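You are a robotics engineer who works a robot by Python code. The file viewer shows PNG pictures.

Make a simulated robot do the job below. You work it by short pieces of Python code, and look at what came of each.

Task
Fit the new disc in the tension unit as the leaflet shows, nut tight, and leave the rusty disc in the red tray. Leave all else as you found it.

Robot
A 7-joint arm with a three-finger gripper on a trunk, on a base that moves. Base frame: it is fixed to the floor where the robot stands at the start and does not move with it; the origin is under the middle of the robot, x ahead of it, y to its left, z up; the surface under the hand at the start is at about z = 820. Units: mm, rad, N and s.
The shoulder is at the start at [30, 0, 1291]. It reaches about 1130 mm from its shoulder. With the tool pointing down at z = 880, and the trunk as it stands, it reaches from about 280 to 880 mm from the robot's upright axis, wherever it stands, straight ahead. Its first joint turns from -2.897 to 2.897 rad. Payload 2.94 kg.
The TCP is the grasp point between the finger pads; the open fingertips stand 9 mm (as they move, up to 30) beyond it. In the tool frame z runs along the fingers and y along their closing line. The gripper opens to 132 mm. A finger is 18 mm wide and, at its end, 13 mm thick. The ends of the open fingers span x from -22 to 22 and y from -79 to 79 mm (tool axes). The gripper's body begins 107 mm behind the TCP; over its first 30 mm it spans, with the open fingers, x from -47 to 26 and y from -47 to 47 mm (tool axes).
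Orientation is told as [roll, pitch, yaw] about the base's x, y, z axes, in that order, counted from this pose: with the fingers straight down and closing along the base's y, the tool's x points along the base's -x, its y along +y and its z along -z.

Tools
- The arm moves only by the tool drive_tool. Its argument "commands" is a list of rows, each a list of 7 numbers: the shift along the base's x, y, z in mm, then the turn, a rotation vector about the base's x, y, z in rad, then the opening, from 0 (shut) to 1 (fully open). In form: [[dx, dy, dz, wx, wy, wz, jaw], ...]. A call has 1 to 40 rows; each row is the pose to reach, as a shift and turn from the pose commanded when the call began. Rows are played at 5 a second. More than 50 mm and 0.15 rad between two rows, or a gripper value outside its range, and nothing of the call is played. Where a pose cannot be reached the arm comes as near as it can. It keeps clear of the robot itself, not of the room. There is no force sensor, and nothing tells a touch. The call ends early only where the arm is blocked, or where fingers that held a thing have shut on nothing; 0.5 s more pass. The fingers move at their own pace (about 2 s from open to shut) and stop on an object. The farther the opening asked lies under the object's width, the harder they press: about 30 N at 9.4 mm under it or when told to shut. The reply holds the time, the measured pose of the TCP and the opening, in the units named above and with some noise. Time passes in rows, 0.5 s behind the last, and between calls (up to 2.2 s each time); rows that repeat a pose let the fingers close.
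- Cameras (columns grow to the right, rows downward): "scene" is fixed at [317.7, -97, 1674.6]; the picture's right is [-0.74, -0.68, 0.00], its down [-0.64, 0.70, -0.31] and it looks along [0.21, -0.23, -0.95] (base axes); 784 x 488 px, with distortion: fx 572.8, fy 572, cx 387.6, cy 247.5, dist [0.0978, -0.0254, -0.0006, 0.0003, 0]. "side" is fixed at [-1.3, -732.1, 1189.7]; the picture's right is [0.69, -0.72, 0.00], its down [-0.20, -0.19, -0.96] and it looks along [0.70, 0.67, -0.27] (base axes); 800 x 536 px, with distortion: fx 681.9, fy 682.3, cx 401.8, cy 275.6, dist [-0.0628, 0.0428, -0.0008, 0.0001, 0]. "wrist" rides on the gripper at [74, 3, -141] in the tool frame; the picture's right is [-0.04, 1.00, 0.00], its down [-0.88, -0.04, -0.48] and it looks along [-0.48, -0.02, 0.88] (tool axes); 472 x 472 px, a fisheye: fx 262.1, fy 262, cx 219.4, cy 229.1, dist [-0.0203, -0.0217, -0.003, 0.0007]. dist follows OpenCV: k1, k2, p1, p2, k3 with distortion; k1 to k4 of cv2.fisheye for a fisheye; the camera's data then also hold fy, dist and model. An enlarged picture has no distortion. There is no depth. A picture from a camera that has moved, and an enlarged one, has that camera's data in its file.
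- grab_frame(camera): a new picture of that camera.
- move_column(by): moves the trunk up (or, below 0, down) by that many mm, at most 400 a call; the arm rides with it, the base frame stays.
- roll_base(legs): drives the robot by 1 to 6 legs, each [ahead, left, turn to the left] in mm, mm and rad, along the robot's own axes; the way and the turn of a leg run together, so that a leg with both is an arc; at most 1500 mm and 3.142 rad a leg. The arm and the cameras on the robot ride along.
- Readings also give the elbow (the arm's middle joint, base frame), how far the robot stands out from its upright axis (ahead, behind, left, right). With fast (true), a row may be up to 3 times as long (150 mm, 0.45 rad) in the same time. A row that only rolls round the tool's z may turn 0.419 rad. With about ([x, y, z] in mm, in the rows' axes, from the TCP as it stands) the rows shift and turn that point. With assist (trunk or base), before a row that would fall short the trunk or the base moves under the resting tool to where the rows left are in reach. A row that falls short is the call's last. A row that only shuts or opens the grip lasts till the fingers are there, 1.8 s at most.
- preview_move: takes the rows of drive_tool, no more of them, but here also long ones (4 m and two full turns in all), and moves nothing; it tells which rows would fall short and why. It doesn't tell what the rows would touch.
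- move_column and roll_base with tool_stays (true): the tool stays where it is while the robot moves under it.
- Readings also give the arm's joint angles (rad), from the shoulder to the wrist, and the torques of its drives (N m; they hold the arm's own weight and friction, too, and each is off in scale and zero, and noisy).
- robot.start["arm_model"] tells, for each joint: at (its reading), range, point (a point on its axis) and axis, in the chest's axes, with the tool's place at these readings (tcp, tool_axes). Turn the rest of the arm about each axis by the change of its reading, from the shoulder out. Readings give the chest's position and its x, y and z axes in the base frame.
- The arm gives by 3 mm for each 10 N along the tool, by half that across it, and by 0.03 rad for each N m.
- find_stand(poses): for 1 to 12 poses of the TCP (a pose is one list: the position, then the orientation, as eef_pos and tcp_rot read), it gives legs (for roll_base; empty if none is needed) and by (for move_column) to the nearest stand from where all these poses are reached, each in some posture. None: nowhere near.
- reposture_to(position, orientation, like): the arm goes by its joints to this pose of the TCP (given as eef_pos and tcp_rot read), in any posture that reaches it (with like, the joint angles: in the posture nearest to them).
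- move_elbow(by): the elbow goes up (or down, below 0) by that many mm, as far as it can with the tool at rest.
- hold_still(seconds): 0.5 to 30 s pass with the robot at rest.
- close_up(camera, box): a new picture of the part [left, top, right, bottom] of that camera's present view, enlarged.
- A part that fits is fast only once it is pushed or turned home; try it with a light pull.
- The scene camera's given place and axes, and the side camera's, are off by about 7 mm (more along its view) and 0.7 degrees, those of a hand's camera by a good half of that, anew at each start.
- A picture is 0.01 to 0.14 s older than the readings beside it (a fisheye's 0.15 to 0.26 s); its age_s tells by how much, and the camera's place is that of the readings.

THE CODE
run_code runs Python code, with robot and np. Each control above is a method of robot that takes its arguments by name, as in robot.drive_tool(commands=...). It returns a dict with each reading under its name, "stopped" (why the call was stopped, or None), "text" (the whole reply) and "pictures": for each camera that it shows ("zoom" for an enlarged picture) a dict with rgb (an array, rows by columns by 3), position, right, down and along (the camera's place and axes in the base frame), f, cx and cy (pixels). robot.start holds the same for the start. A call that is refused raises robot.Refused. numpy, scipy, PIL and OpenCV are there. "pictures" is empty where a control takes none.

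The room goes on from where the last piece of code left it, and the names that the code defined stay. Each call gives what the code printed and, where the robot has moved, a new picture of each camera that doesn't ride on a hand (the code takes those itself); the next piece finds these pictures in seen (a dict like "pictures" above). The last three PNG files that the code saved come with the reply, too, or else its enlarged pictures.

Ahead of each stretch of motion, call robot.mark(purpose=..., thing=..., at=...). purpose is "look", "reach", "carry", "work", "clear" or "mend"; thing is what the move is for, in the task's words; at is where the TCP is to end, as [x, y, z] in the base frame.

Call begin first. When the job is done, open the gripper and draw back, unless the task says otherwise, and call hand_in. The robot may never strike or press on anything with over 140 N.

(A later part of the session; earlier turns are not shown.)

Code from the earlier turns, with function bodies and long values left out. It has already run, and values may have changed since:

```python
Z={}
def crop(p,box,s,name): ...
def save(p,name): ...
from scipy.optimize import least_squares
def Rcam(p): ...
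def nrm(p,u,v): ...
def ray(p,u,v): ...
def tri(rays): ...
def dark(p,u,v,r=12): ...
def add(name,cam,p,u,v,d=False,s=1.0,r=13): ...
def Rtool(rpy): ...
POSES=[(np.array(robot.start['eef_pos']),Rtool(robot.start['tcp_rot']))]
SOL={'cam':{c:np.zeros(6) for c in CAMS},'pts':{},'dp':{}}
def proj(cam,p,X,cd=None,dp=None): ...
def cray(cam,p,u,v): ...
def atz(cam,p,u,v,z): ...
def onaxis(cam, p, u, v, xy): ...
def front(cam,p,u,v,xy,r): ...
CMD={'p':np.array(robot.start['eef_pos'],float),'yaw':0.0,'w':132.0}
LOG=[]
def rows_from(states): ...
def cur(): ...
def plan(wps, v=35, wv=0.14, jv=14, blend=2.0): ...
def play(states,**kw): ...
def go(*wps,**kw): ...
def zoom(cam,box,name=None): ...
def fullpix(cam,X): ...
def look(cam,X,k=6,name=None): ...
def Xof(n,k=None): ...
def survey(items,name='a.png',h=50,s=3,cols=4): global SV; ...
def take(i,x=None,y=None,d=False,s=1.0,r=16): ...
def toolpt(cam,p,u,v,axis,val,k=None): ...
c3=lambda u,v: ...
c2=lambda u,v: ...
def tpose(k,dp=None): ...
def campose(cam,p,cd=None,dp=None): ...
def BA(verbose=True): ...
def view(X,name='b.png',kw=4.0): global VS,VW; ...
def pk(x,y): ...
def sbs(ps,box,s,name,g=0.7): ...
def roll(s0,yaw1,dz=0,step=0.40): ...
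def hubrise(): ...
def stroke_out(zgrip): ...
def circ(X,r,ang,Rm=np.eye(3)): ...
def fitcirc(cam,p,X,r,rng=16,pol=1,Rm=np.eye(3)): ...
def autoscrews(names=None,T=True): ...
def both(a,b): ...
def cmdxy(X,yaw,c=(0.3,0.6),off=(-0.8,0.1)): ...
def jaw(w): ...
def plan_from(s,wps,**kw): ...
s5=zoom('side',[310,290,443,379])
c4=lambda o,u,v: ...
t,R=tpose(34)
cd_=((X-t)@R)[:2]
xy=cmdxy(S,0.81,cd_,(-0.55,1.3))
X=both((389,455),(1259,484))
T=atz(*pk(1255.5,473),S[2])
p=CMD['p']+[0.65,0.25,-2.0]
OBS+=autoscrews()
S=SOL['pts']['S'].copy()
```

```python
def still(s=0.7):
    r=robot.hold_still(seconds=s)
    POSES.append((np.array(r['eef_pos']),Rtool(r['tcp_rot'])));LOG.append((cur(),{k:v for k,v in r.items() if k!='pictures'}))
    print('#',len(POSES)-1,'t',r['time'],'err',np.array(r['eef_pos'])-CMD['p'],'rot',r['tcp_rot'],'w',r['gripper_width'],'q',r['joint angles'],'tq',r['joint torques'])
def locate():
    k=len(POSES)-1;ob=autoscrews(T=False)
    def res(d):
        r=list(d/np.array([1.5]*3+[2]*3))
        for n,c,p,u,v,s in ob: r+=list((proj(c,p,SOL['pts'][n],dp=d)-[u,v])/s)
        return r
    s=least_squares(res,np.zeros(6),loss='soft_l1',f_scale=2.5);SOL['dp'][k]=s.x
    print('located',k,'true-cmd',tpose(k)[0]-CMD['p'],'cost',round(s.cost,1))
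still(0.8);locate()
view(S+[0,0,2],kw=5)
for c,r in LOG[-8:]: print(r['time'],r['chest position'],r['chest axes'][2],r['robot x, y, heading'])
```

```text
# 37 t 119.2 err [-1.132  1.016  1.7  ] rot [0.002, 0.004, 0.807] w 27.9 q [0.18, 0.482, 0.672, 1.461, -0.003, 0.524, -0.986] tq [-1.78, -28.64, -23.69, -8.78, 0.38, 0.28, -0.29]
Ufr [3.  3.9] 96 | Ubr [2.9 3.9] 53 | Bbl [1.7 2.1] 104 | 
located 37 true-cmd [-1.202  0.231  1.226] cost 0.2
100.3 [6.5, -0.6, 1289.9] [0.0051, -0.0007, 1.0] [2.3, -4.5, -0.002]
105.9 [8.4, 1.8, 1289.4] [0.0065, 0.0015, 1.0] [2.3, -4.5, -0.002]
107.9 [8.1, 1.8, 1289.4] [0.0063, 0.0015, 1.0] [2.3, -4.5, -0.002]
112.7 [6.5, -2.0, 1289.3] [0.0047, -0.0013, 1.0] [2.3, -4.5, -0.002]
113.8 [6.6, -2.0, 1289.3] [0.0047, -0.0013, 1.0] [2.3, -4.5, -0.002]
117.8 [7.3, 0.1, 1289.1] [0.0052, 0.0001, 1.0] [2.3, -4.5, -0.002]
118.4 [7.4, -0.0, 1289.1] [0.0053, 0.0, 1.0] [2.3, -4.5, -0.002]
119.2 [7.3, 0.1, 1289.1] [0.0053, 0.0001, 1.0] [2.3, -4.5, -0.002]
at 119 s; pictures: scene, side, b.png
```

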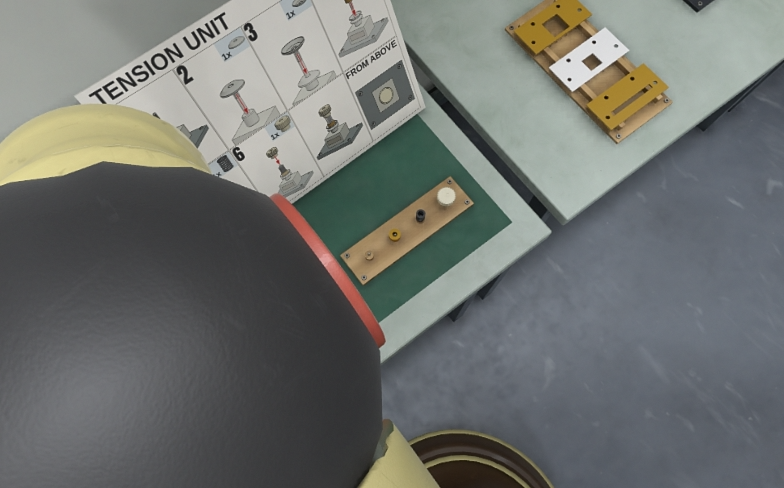

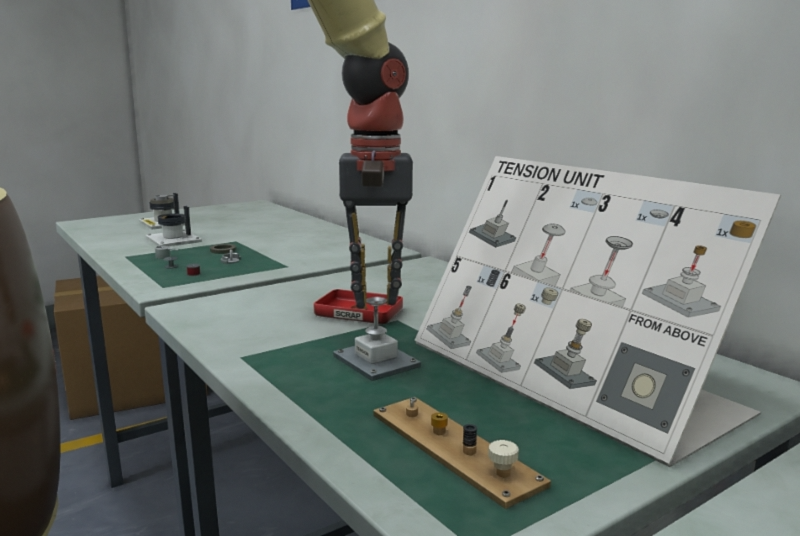

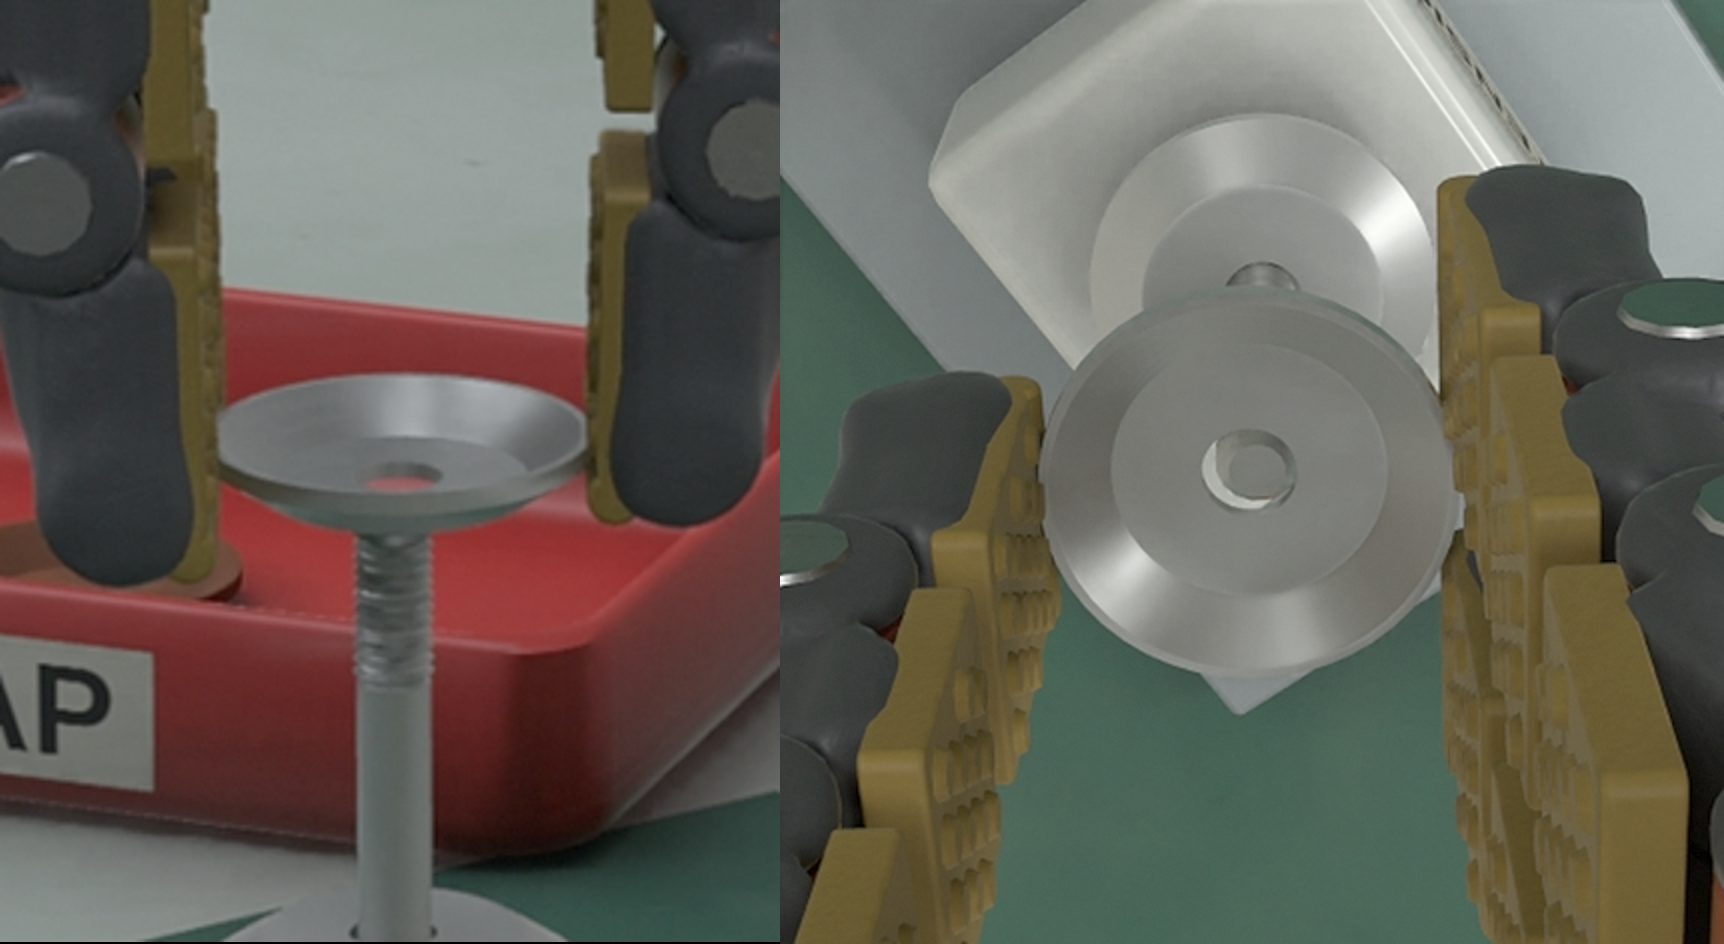

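```python
X=both((401,477),(1249,470));T=atz(*pk(1255.5,471),S[2]);d=T-X;print('corr',d)
assert np.abs(d[:2]).max()<1.6
p=CMD['p']+[d[0],d[1],0]
go([p[0],p[1],p[2]-0.8,0.81,21,0.9],[p[0],p[1],p[2]-8,0.81,21,1.8])
locate();view(S+[0,0,-2],kw=5)
```

```text
X [ 593.712 -103.923  906.343] miss 0.18 tool [ 1.412  0.321 27.189]
corr [ 0.323  1.037 -1.962]
# 38 t 120.9 cmd [ 596.555 -102.28   924.3      0.81    21.   ] err [-0.855  0.88   1.9  ] rot [0.003, 0.004, 0.807] w 27.9 stopped None
   q [0.178, 0.497, 0.674, 1.452, -0.003, 0.517, -0.983] tq [-1.99, -29.64, -23.93, -8.71, 0.33, 0.28, -0.3]
Ufr [2.5 7.3] 93 | Ubr [3.4 5.5] 52 | Bbl [2.6 5.9] 110 | 
located 38 true-cmd [-1.447 -0.148  2.475] cost 0.6
at 121 s; pictures: scene, side, b.png
```

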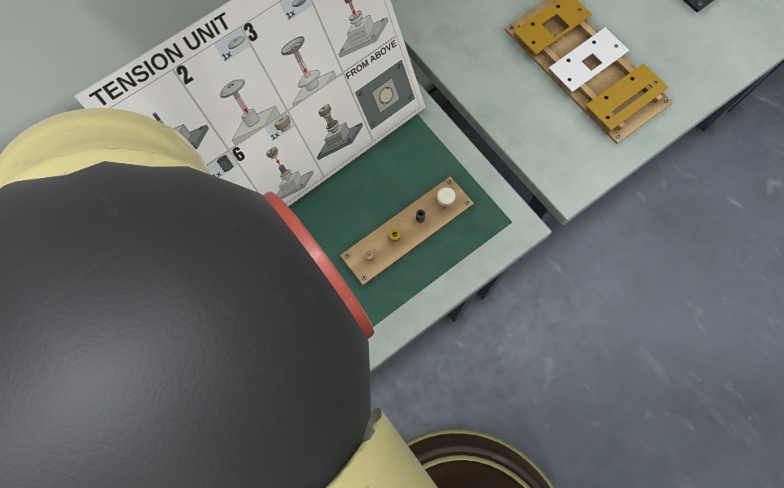

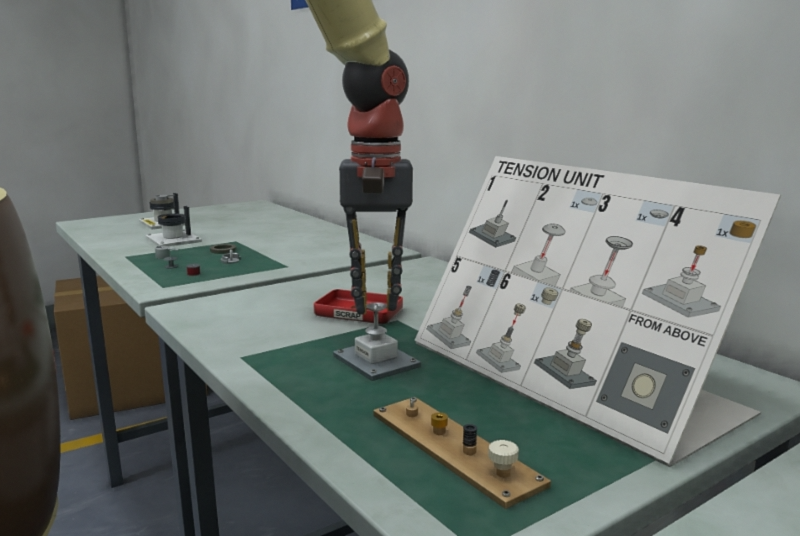

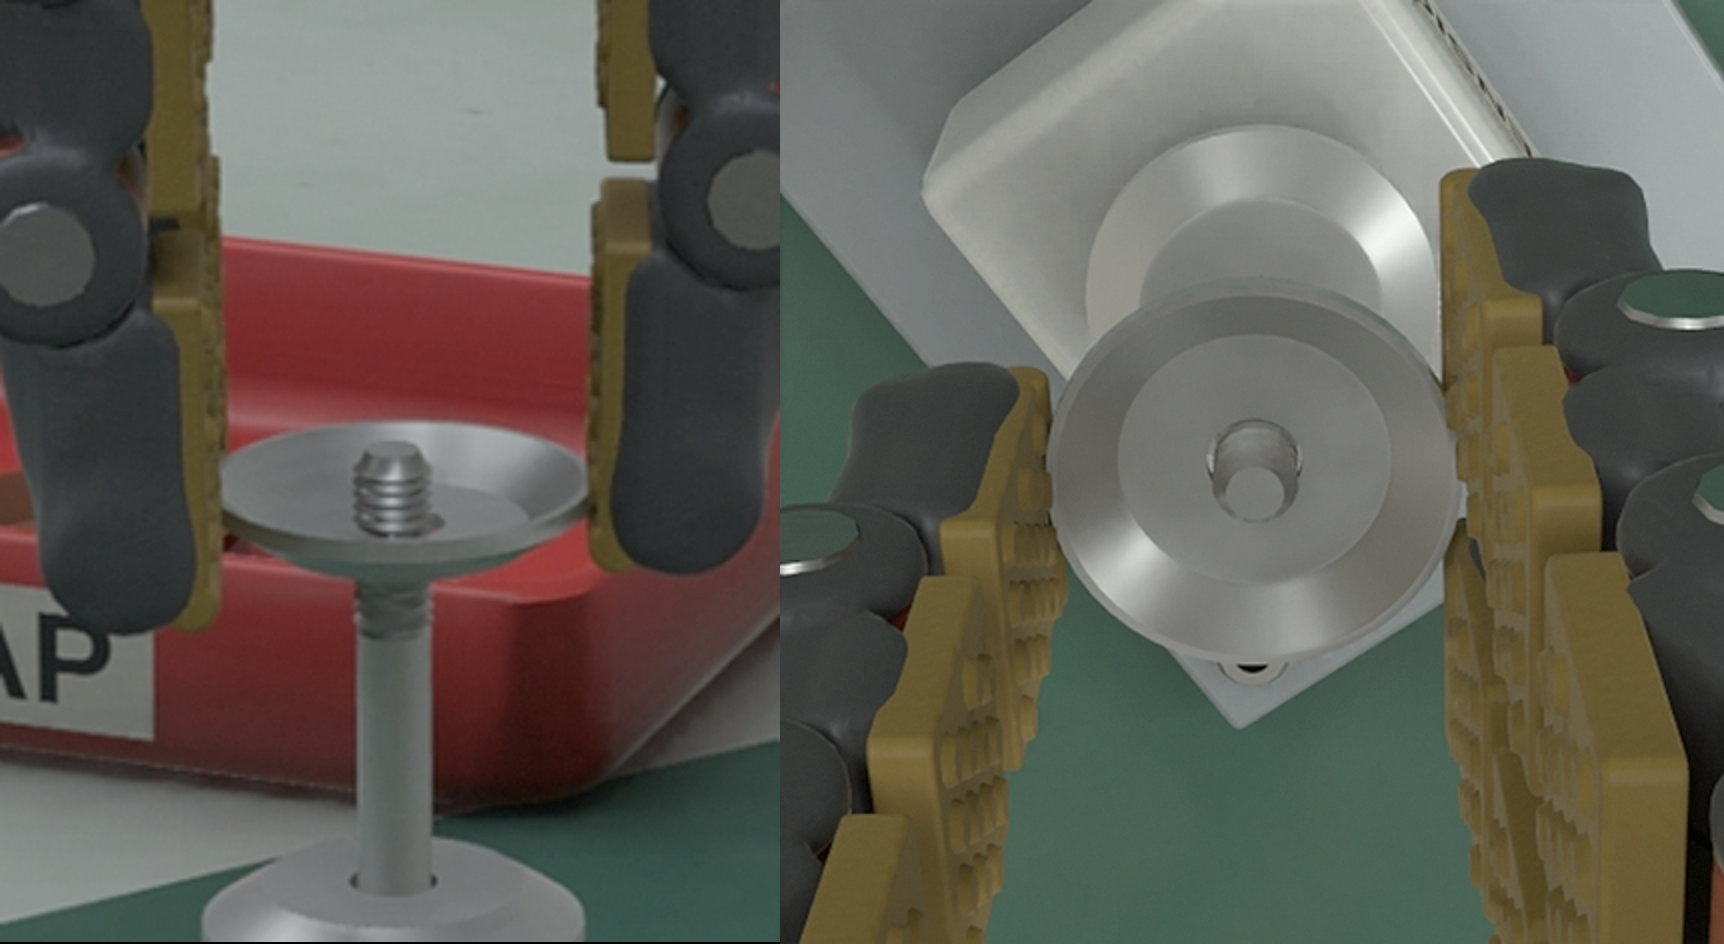

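```python
print(onaxis(*pk(404,524),S))
p=CMD['p']+[-0.3,0.2,0]
go([p[0],p[1],920,0.81,21,3.5],[p[0],p[1],899,0.81,21,4.5],[p[0],p[1],896.7,0.81,21,1.5])
locate();view([S[0],S[1],880],kw=5)
```

```text
(np.float64(0.8506628798108947), np.float64(898.3134925488639))
# 39 t 123.0 cmd [ 596.255 -102.08   896.7      0.81    21.   ] err [-0.655  1.38   2.1  ] rot [0.002, 0.004, 0.807] w 27.9 stopped None
   q [0.178, 0.545, 0.689, 1.428, -0.005, 0.476, -0.981] tq [-2.04, -29.31, -22.64, -7.54, 0.54, 0.34, -0.32]
Ufl [2.7 5.7] 68 | Ufr [2.3 5.6] 81 | Ubr [2.6 5.6] 53 | Ubl [2.3 5.4] 59 | 
located 39 true-cmd [-0.955  0.623  1.679] cost 0.5
at 123 s; pictures: scene, side, b.png
```

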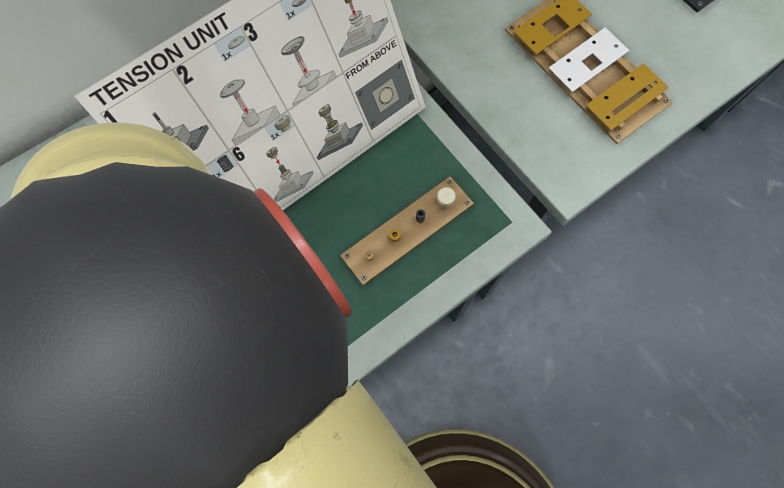

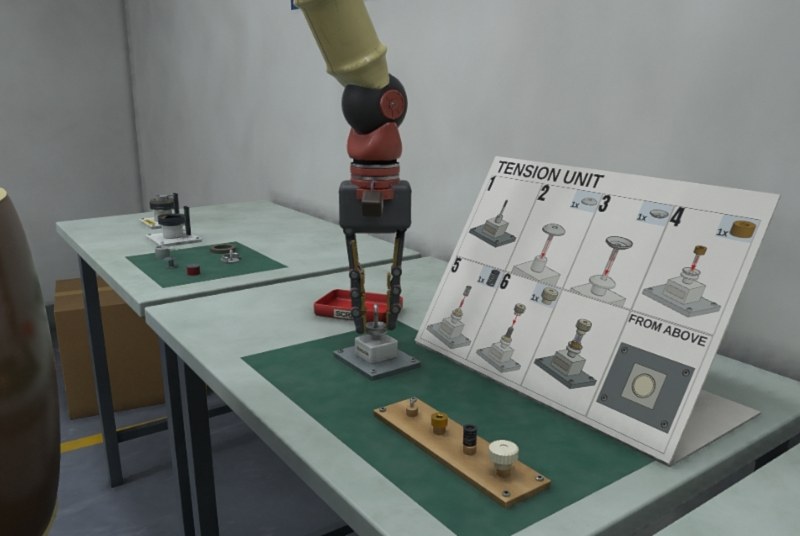

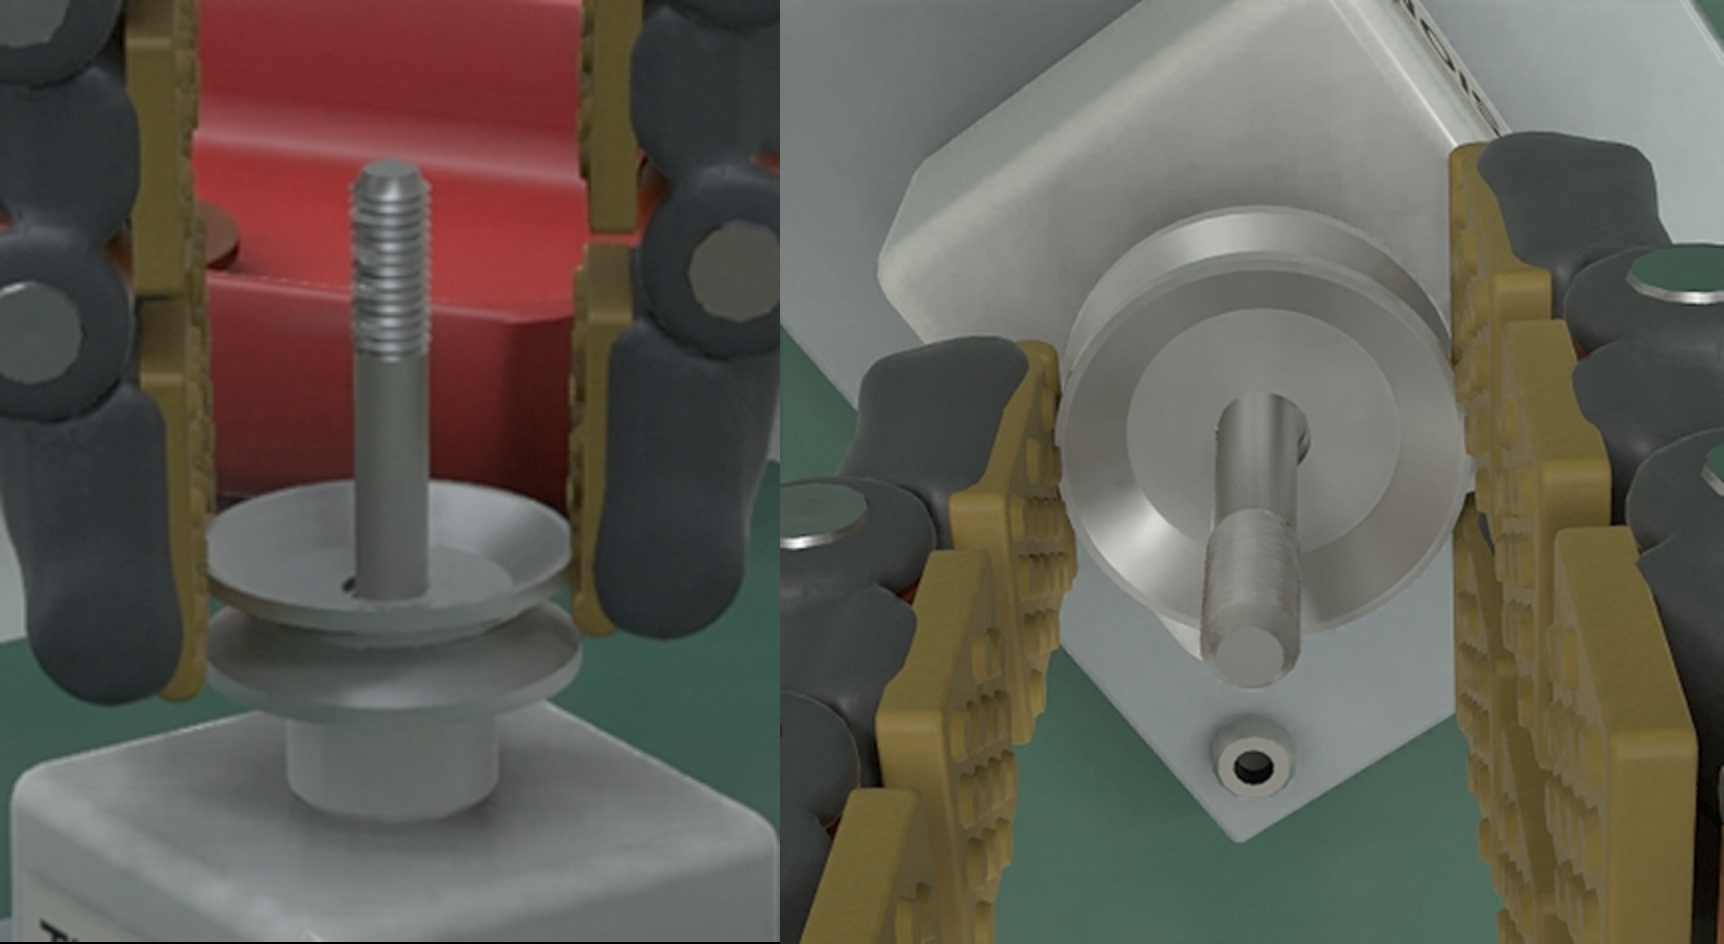

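```python
print(onaxis(*pk(385,586),S))
p=CMD['p'].copy()
robot.mark(purpose='clear',thing='new disc',at=[p[0],p[1],940])
st=jaw(37);play(st+plan_from(st[-1],[[p[0],p[1],940,0.81,37,15]],blend=1.0))
P2=SOL['pts']['P2'].copy();ns=look('scene',P2);c,d,q=fitcirc('scene',ns,P2*[1,1,0]+[0,0,847.4],3.5,rng=6);print(atz('scene',ns,*c,847.4)-P2,q)
xy=[498.1,-303.6]
robot.mark(purpose='reach',thing='spacer',at=[*xy,870.3])
go([585,-125,955,0.81,33],[*xy,910,0.80,26],[*xy,874,0.80,26,11],[*xy,870.4,0.80,26,1.8])
locate();view(P2+[0,0,3])
s5=zoom('side',[310,290,443,379]);sbs([Z['su'],s5],(320,60,480,320),4,'a.png')
```

```text
(np.float64(-0.5678585001843051), np.float64(870.840264441543))
# 40 t 124.8 cmd [ 596.255 -102.08   940.       0.81    37.   ] err [-1.355  1.58   0.7  ] rot [0.002, 0.004, 0.807] w 37.3 stopped None
   q [0.178, 0.469, 0.667, 1.468, -0.005, 0.534, -0.981] tq [-1.49, -27.96, -24.16, -9.13, 0.47, 0.37, -0.35]
[0.21  1.048 1.955] 23.48402837639697
# 41 t 128.2 cmd [ 498.1 -303.6  870.4    0.8   26. ] err [-1.5 -0.1  0.9] rot [-0.001, 0.002, 0.799] w 27.3 stopped None
   q [0.578, 0.562, 0.723, 1.438, -0.003, 0.414, -1.374] tq [-1.88, -29.08, -22.78, -7.45, 0.36, 0.39, -0.32]
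Ubr [0.1 0.4] 82 | Bfr [-2.3 -3.7] 81 | Bbr [-3.  -3.3] 54 | 
located 41 true-cmd [-1.191  0.392  0.421] cost 0.2
at 128 s; pictures: scene, side, b.png, a.png
```

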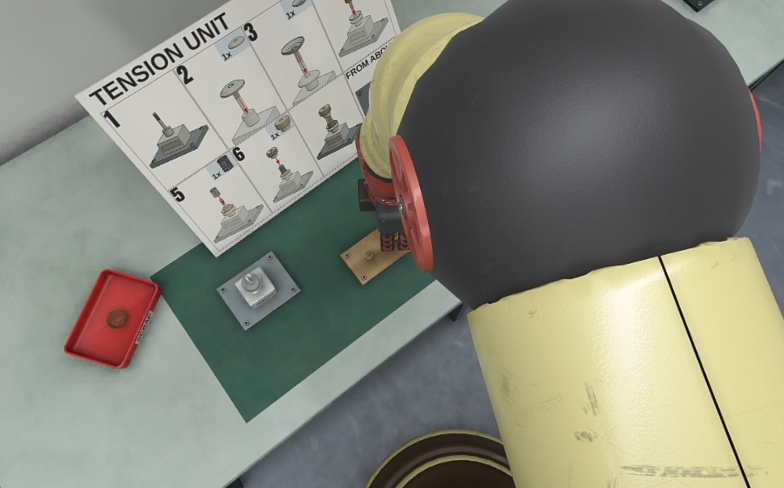

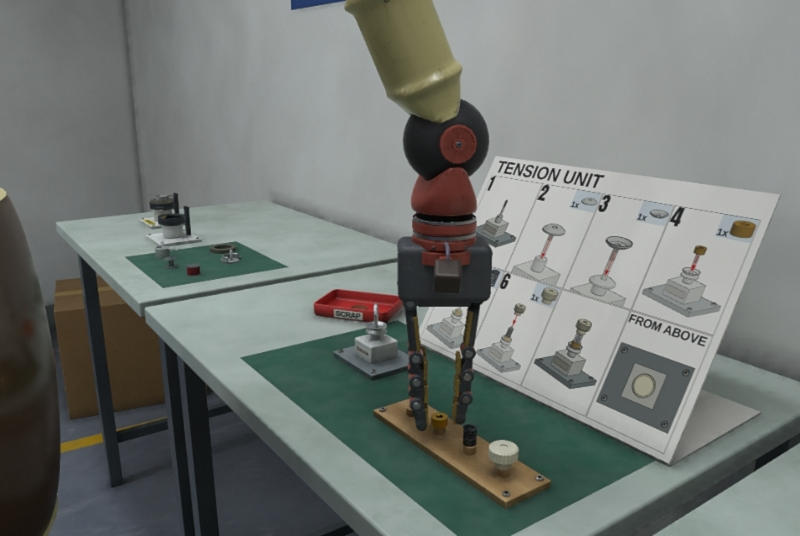

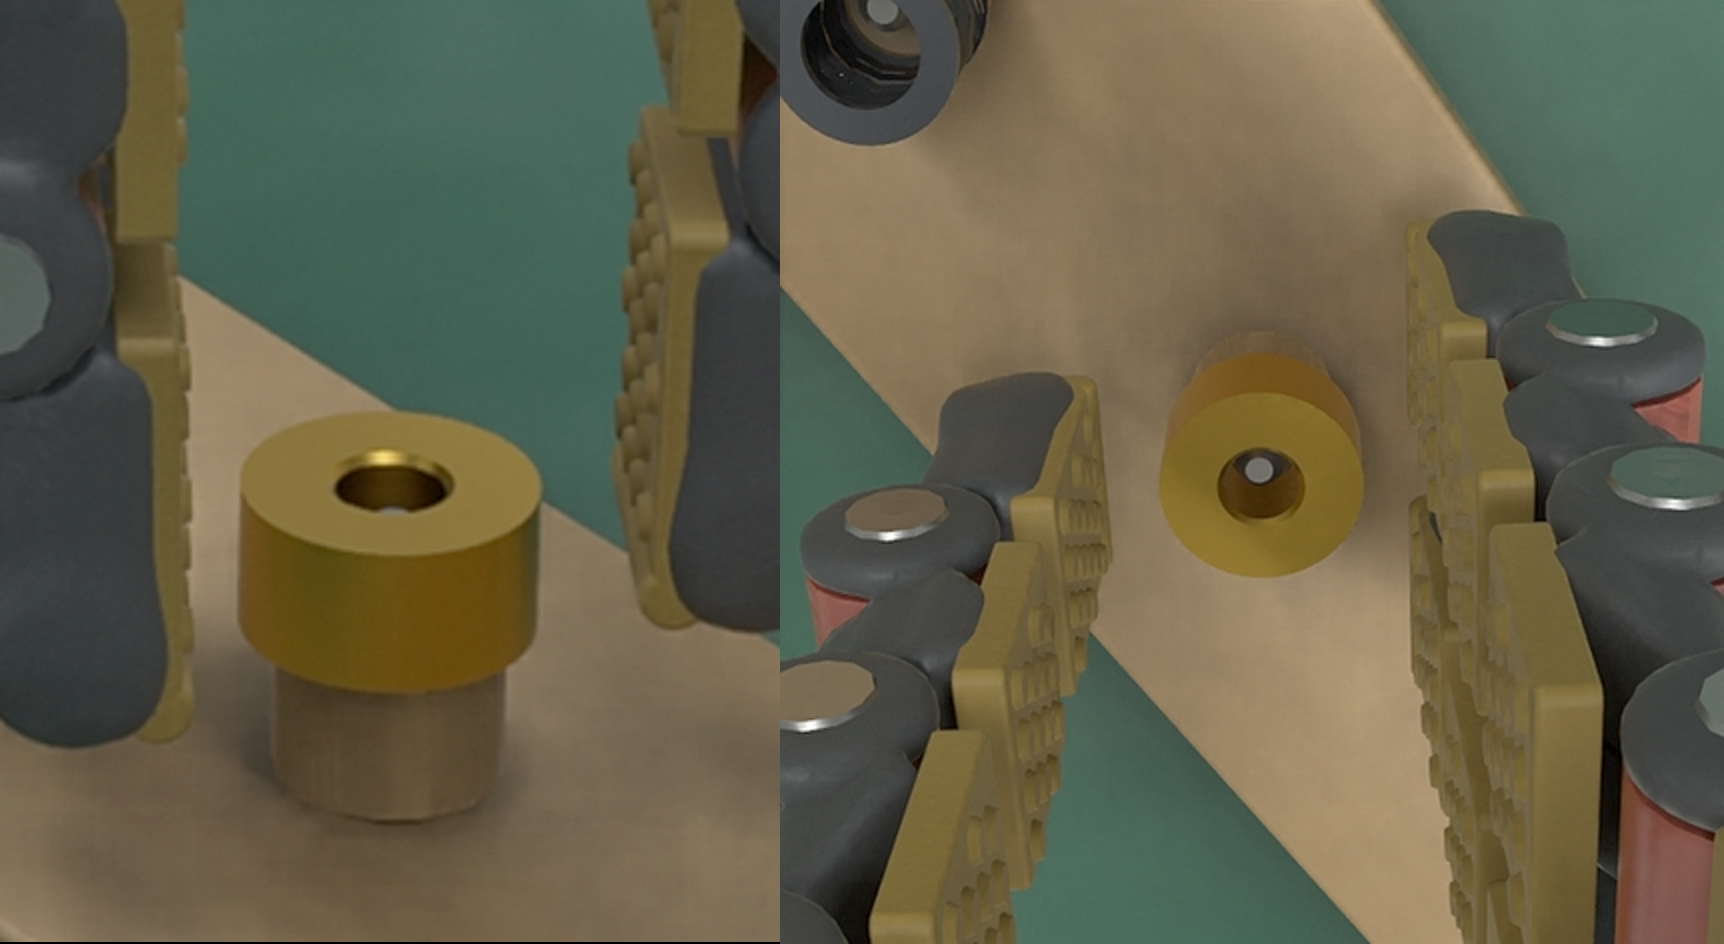

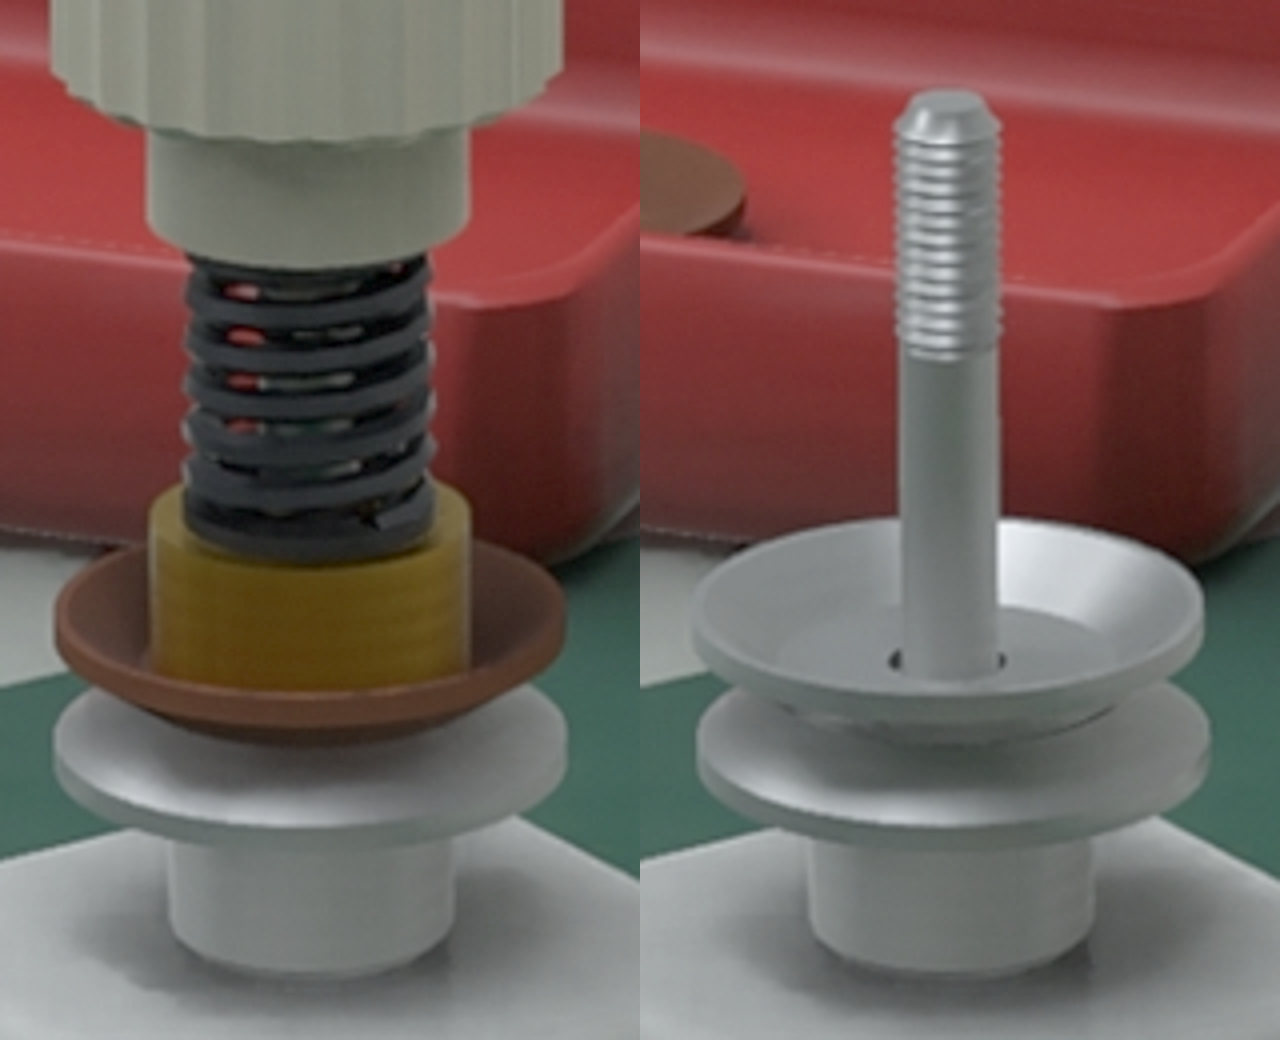

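```python
X=both((392,482),(1261.5,485));t,R=tpose(41);c=(X-t)@R
d=R@np.array([c[0]-0.2,c[1]-0.7,0]);print(d)
p=CMD['p']+[d[0]*0.7,d[1]*0.7,0.1]
play([np.array([*p,0.8,23]),np.array([*p,0.8,10.5])])
locate();view(P2+[0,0,3])
```

```text
X [ 496.697 -302.738  847.57 ] miss 0.18 tool [-0.236  0.503 23.249]
[ 0.446  0.175 -0.001]
# 42 t 129.6 cmd [ 498.412 -303.477  870.5      0.8     10.5  ] err [0.088 0.877 0.8  ] rot [0.001, 0.0, 0.799] w 16.9 stopped None
   q [0.576, 0.564, 0.721, 1.438, -0.002, 0.417, -1.374] tq [-1.87, -29.13, -22.59, -7.43, 0.45, 0.33, -0.38]
Ubr [-3.5  3.6] 80 | Bfl [-6.8  2.4] 85 | Bfr [-4.6  2.6] 86 | Bbr [-5.1  2.6] 50 | 
located 42 true-cmd [-0.839  1.489  0.641] cost 1.6
at 130 s; pictures: scene, side, b.png
```

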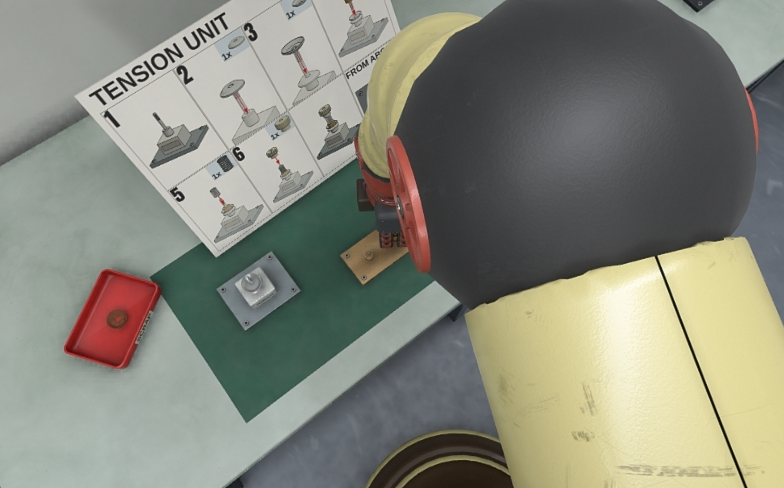

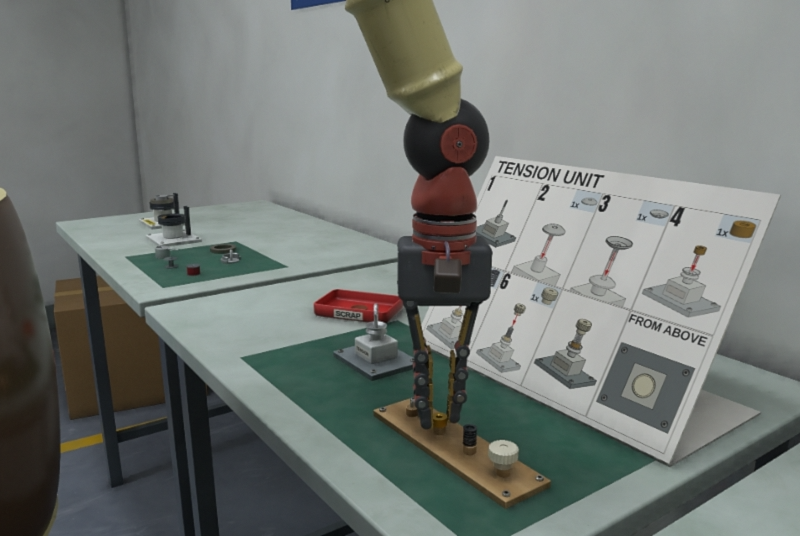

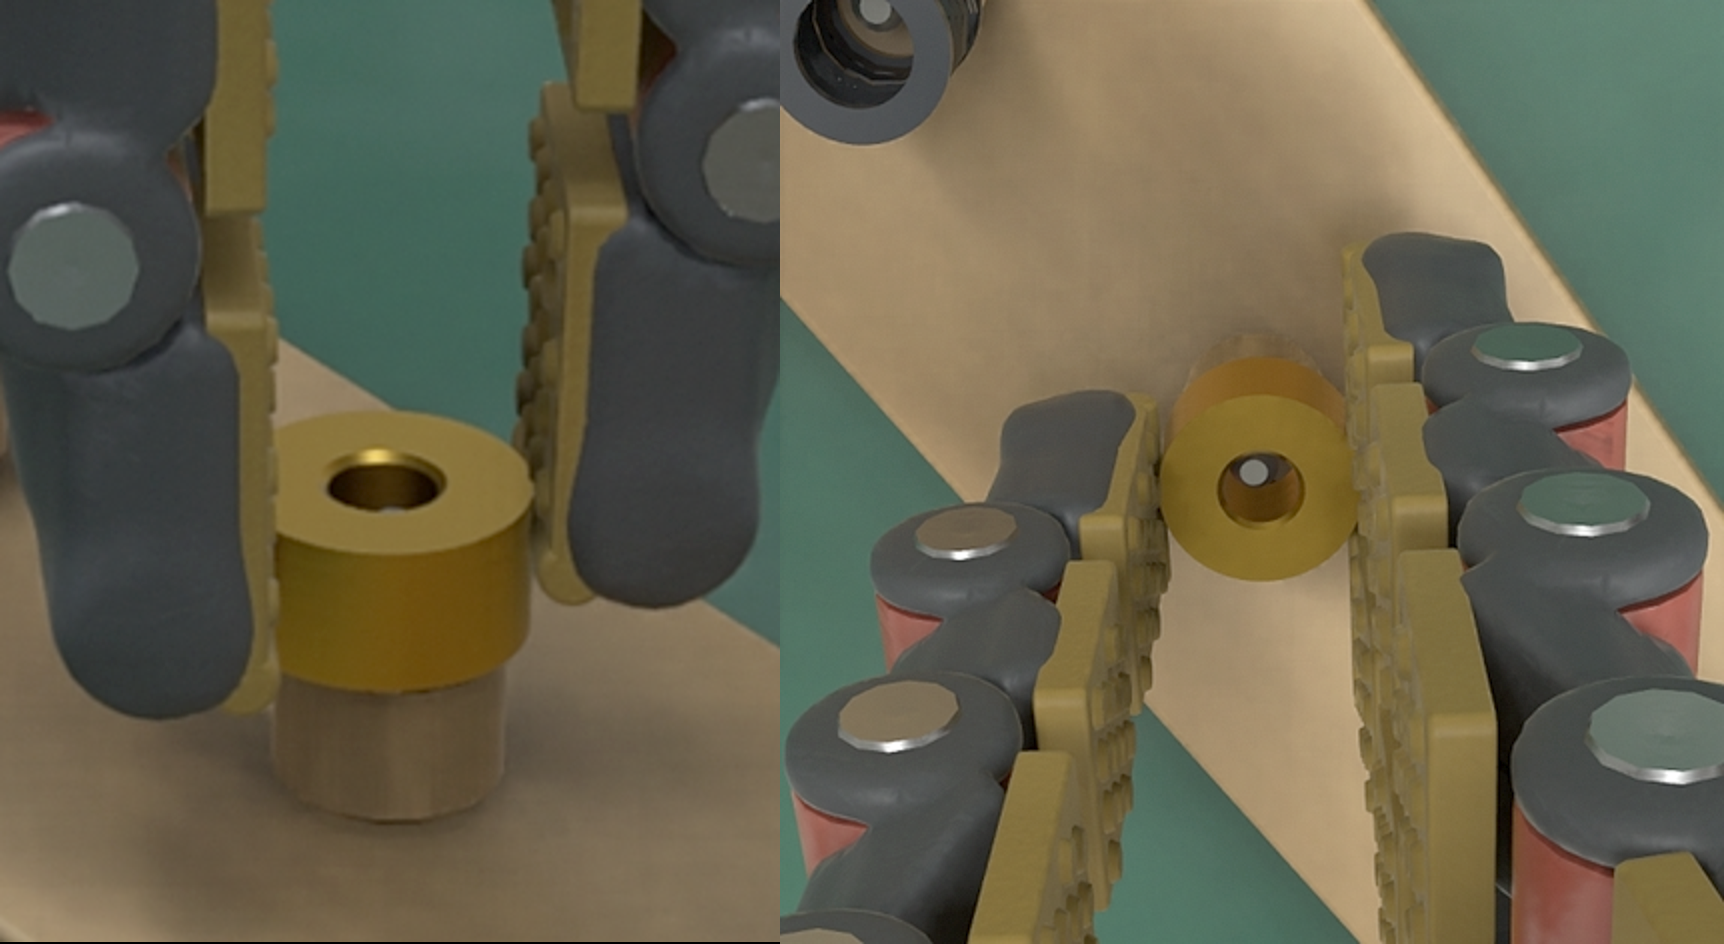

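```python
X=both((384,481),(1261.5,488));t,R=tpose(42);cs=((X-t)@R)[:2]
p=CMD['p'].copy();xy=cmdxy(S+[0.1,0.05,0],0.81,cs,(-1.1,0.5));print(xy)
robot.mark(purpose='carry',thing='spacer',at=[*xy,902.3])
go([p[0],p[1]-0.3,880,0.8,10.5,3.5],[p[0],p[1]-0.3,905,0.8,10.5,18],[560,-170,955,0.81,10.5,30],[*xy,955,0.81,10.5,20],[*xy,940,0.81,10.5,6],[*xy,937.8,0.81,10.5,1.0],blend=3.5)
locate();view(S+[0,0,2],kw=5)
```

```text
X [ 496.467 -302.287  847.556] miss 0.21 tool [ 0.922  0.542 23.588]
[596.0630037009812, -103.10531459613061]
# 43 t 135.0 cmd [ 596.063 -103.105  937.8      0.81    10.5  ] err [-1.263  1.505  1.   ] rot [0.003, 0.002, 0.807] w 16.9 stopped None
   q [0.182, 0.471, 0.668, 1.468, 0.003, 0.534, -0.991] tq [-1.28, -28.03, -23.9, -9.07, 0.3, 0.39, -0.31]
Ufl [-0.8  2. ] 97 | Ufr [-0.4  2.9] 91 | Ubr [0.1 2.3] 53 | Bbl [0.3 3. ] 108 | 
located 43 true-cmd [-1.659  1.255  1.338] cost 0.2
at 135 s; pictures: scene, side, b.png
```

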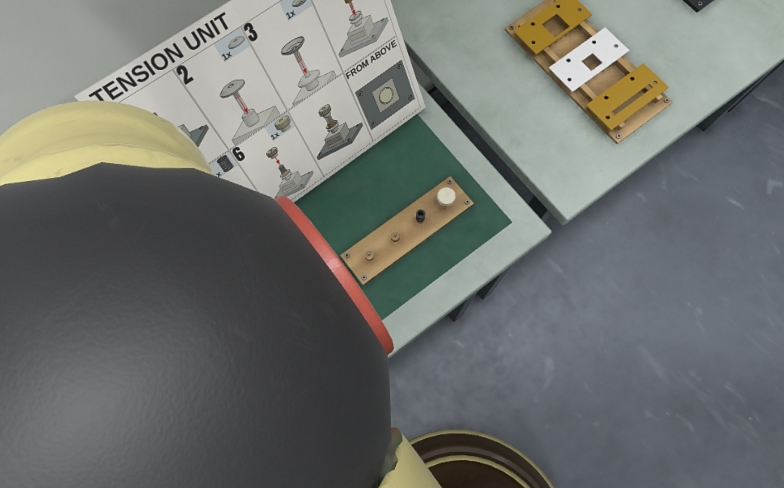

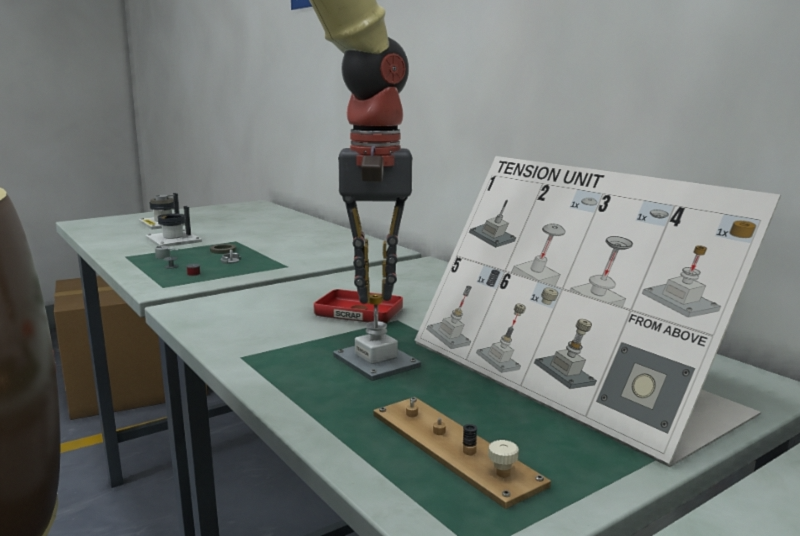

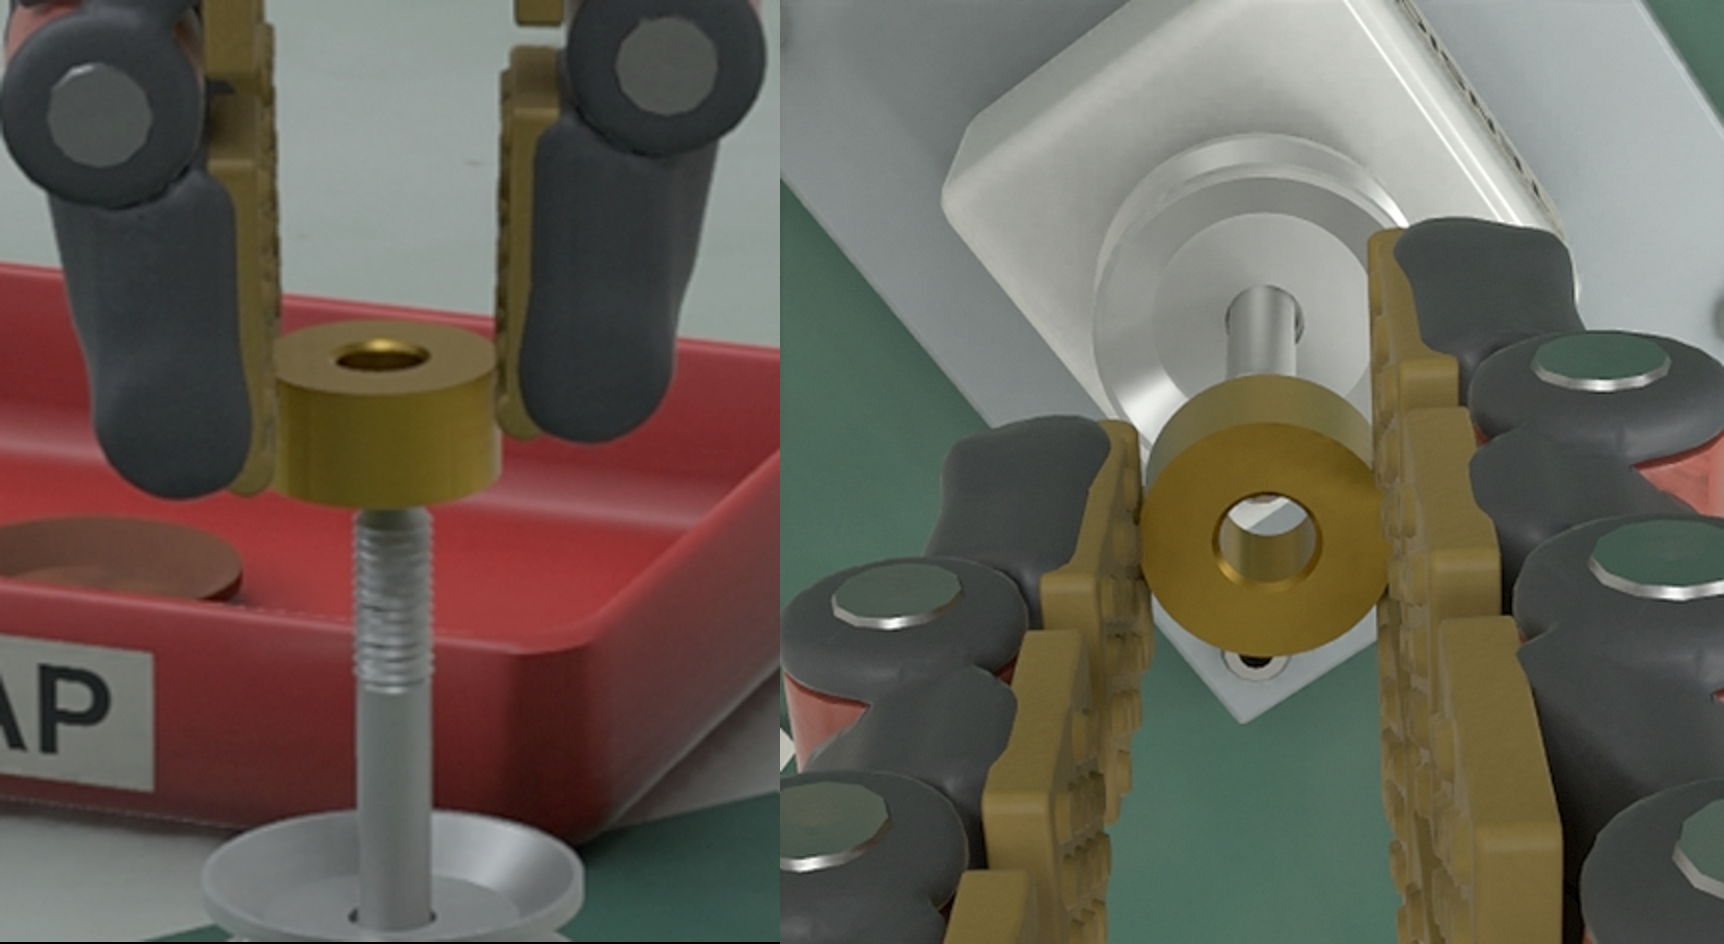

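```python
X=both((382,355),(1267,541));d=S-X;print('corr',d,'bottom',front(*pk(384,509),X,9.05))
p=CMD['p']+[d[0]*0.6,d[1]*0.3,0]
go([p[0],p[1],p[2]-1,0.81,10.5,1.0],[p[0],p[1],p[2]-10,0.81,10.5,2.2])
locate();view(S+[0,0,-4],kw=5)
```

```text
X [ 593.491 -102.08   915.579] miss 0.31 tool [ 0.739  0.434 23.563]
corr [  0.344  -0.869 -11.198] bottom 906.4816015635381
# 44 t 136.7 cmd [ 596.269 -103.366  927.8      0.81    10.5  ] err [-1.669  0.966  1.7  ] rot [0.003, 0.002, 0.807] w 16.9 stopped None
   q [0.182, 0.49, 0.672, 1.456, 0.002, 0.524, -0.991] tq [-2.11, -28.87, -24.09, -8.83, 0.31, 0.24, -0.29]
Ufl [1.  1.8] 97 | Ufr [2.6 4.4] 86 | Ubr [4.3 3.2] 52 | Ubl [2.6 0.7] 70 | Bbl [2.8 4.9] 107 | 
located 44 true-cmd [-1.961  0.038  2.849] cost 0.8
at 137 s; pictures: scene, side, b.png
```

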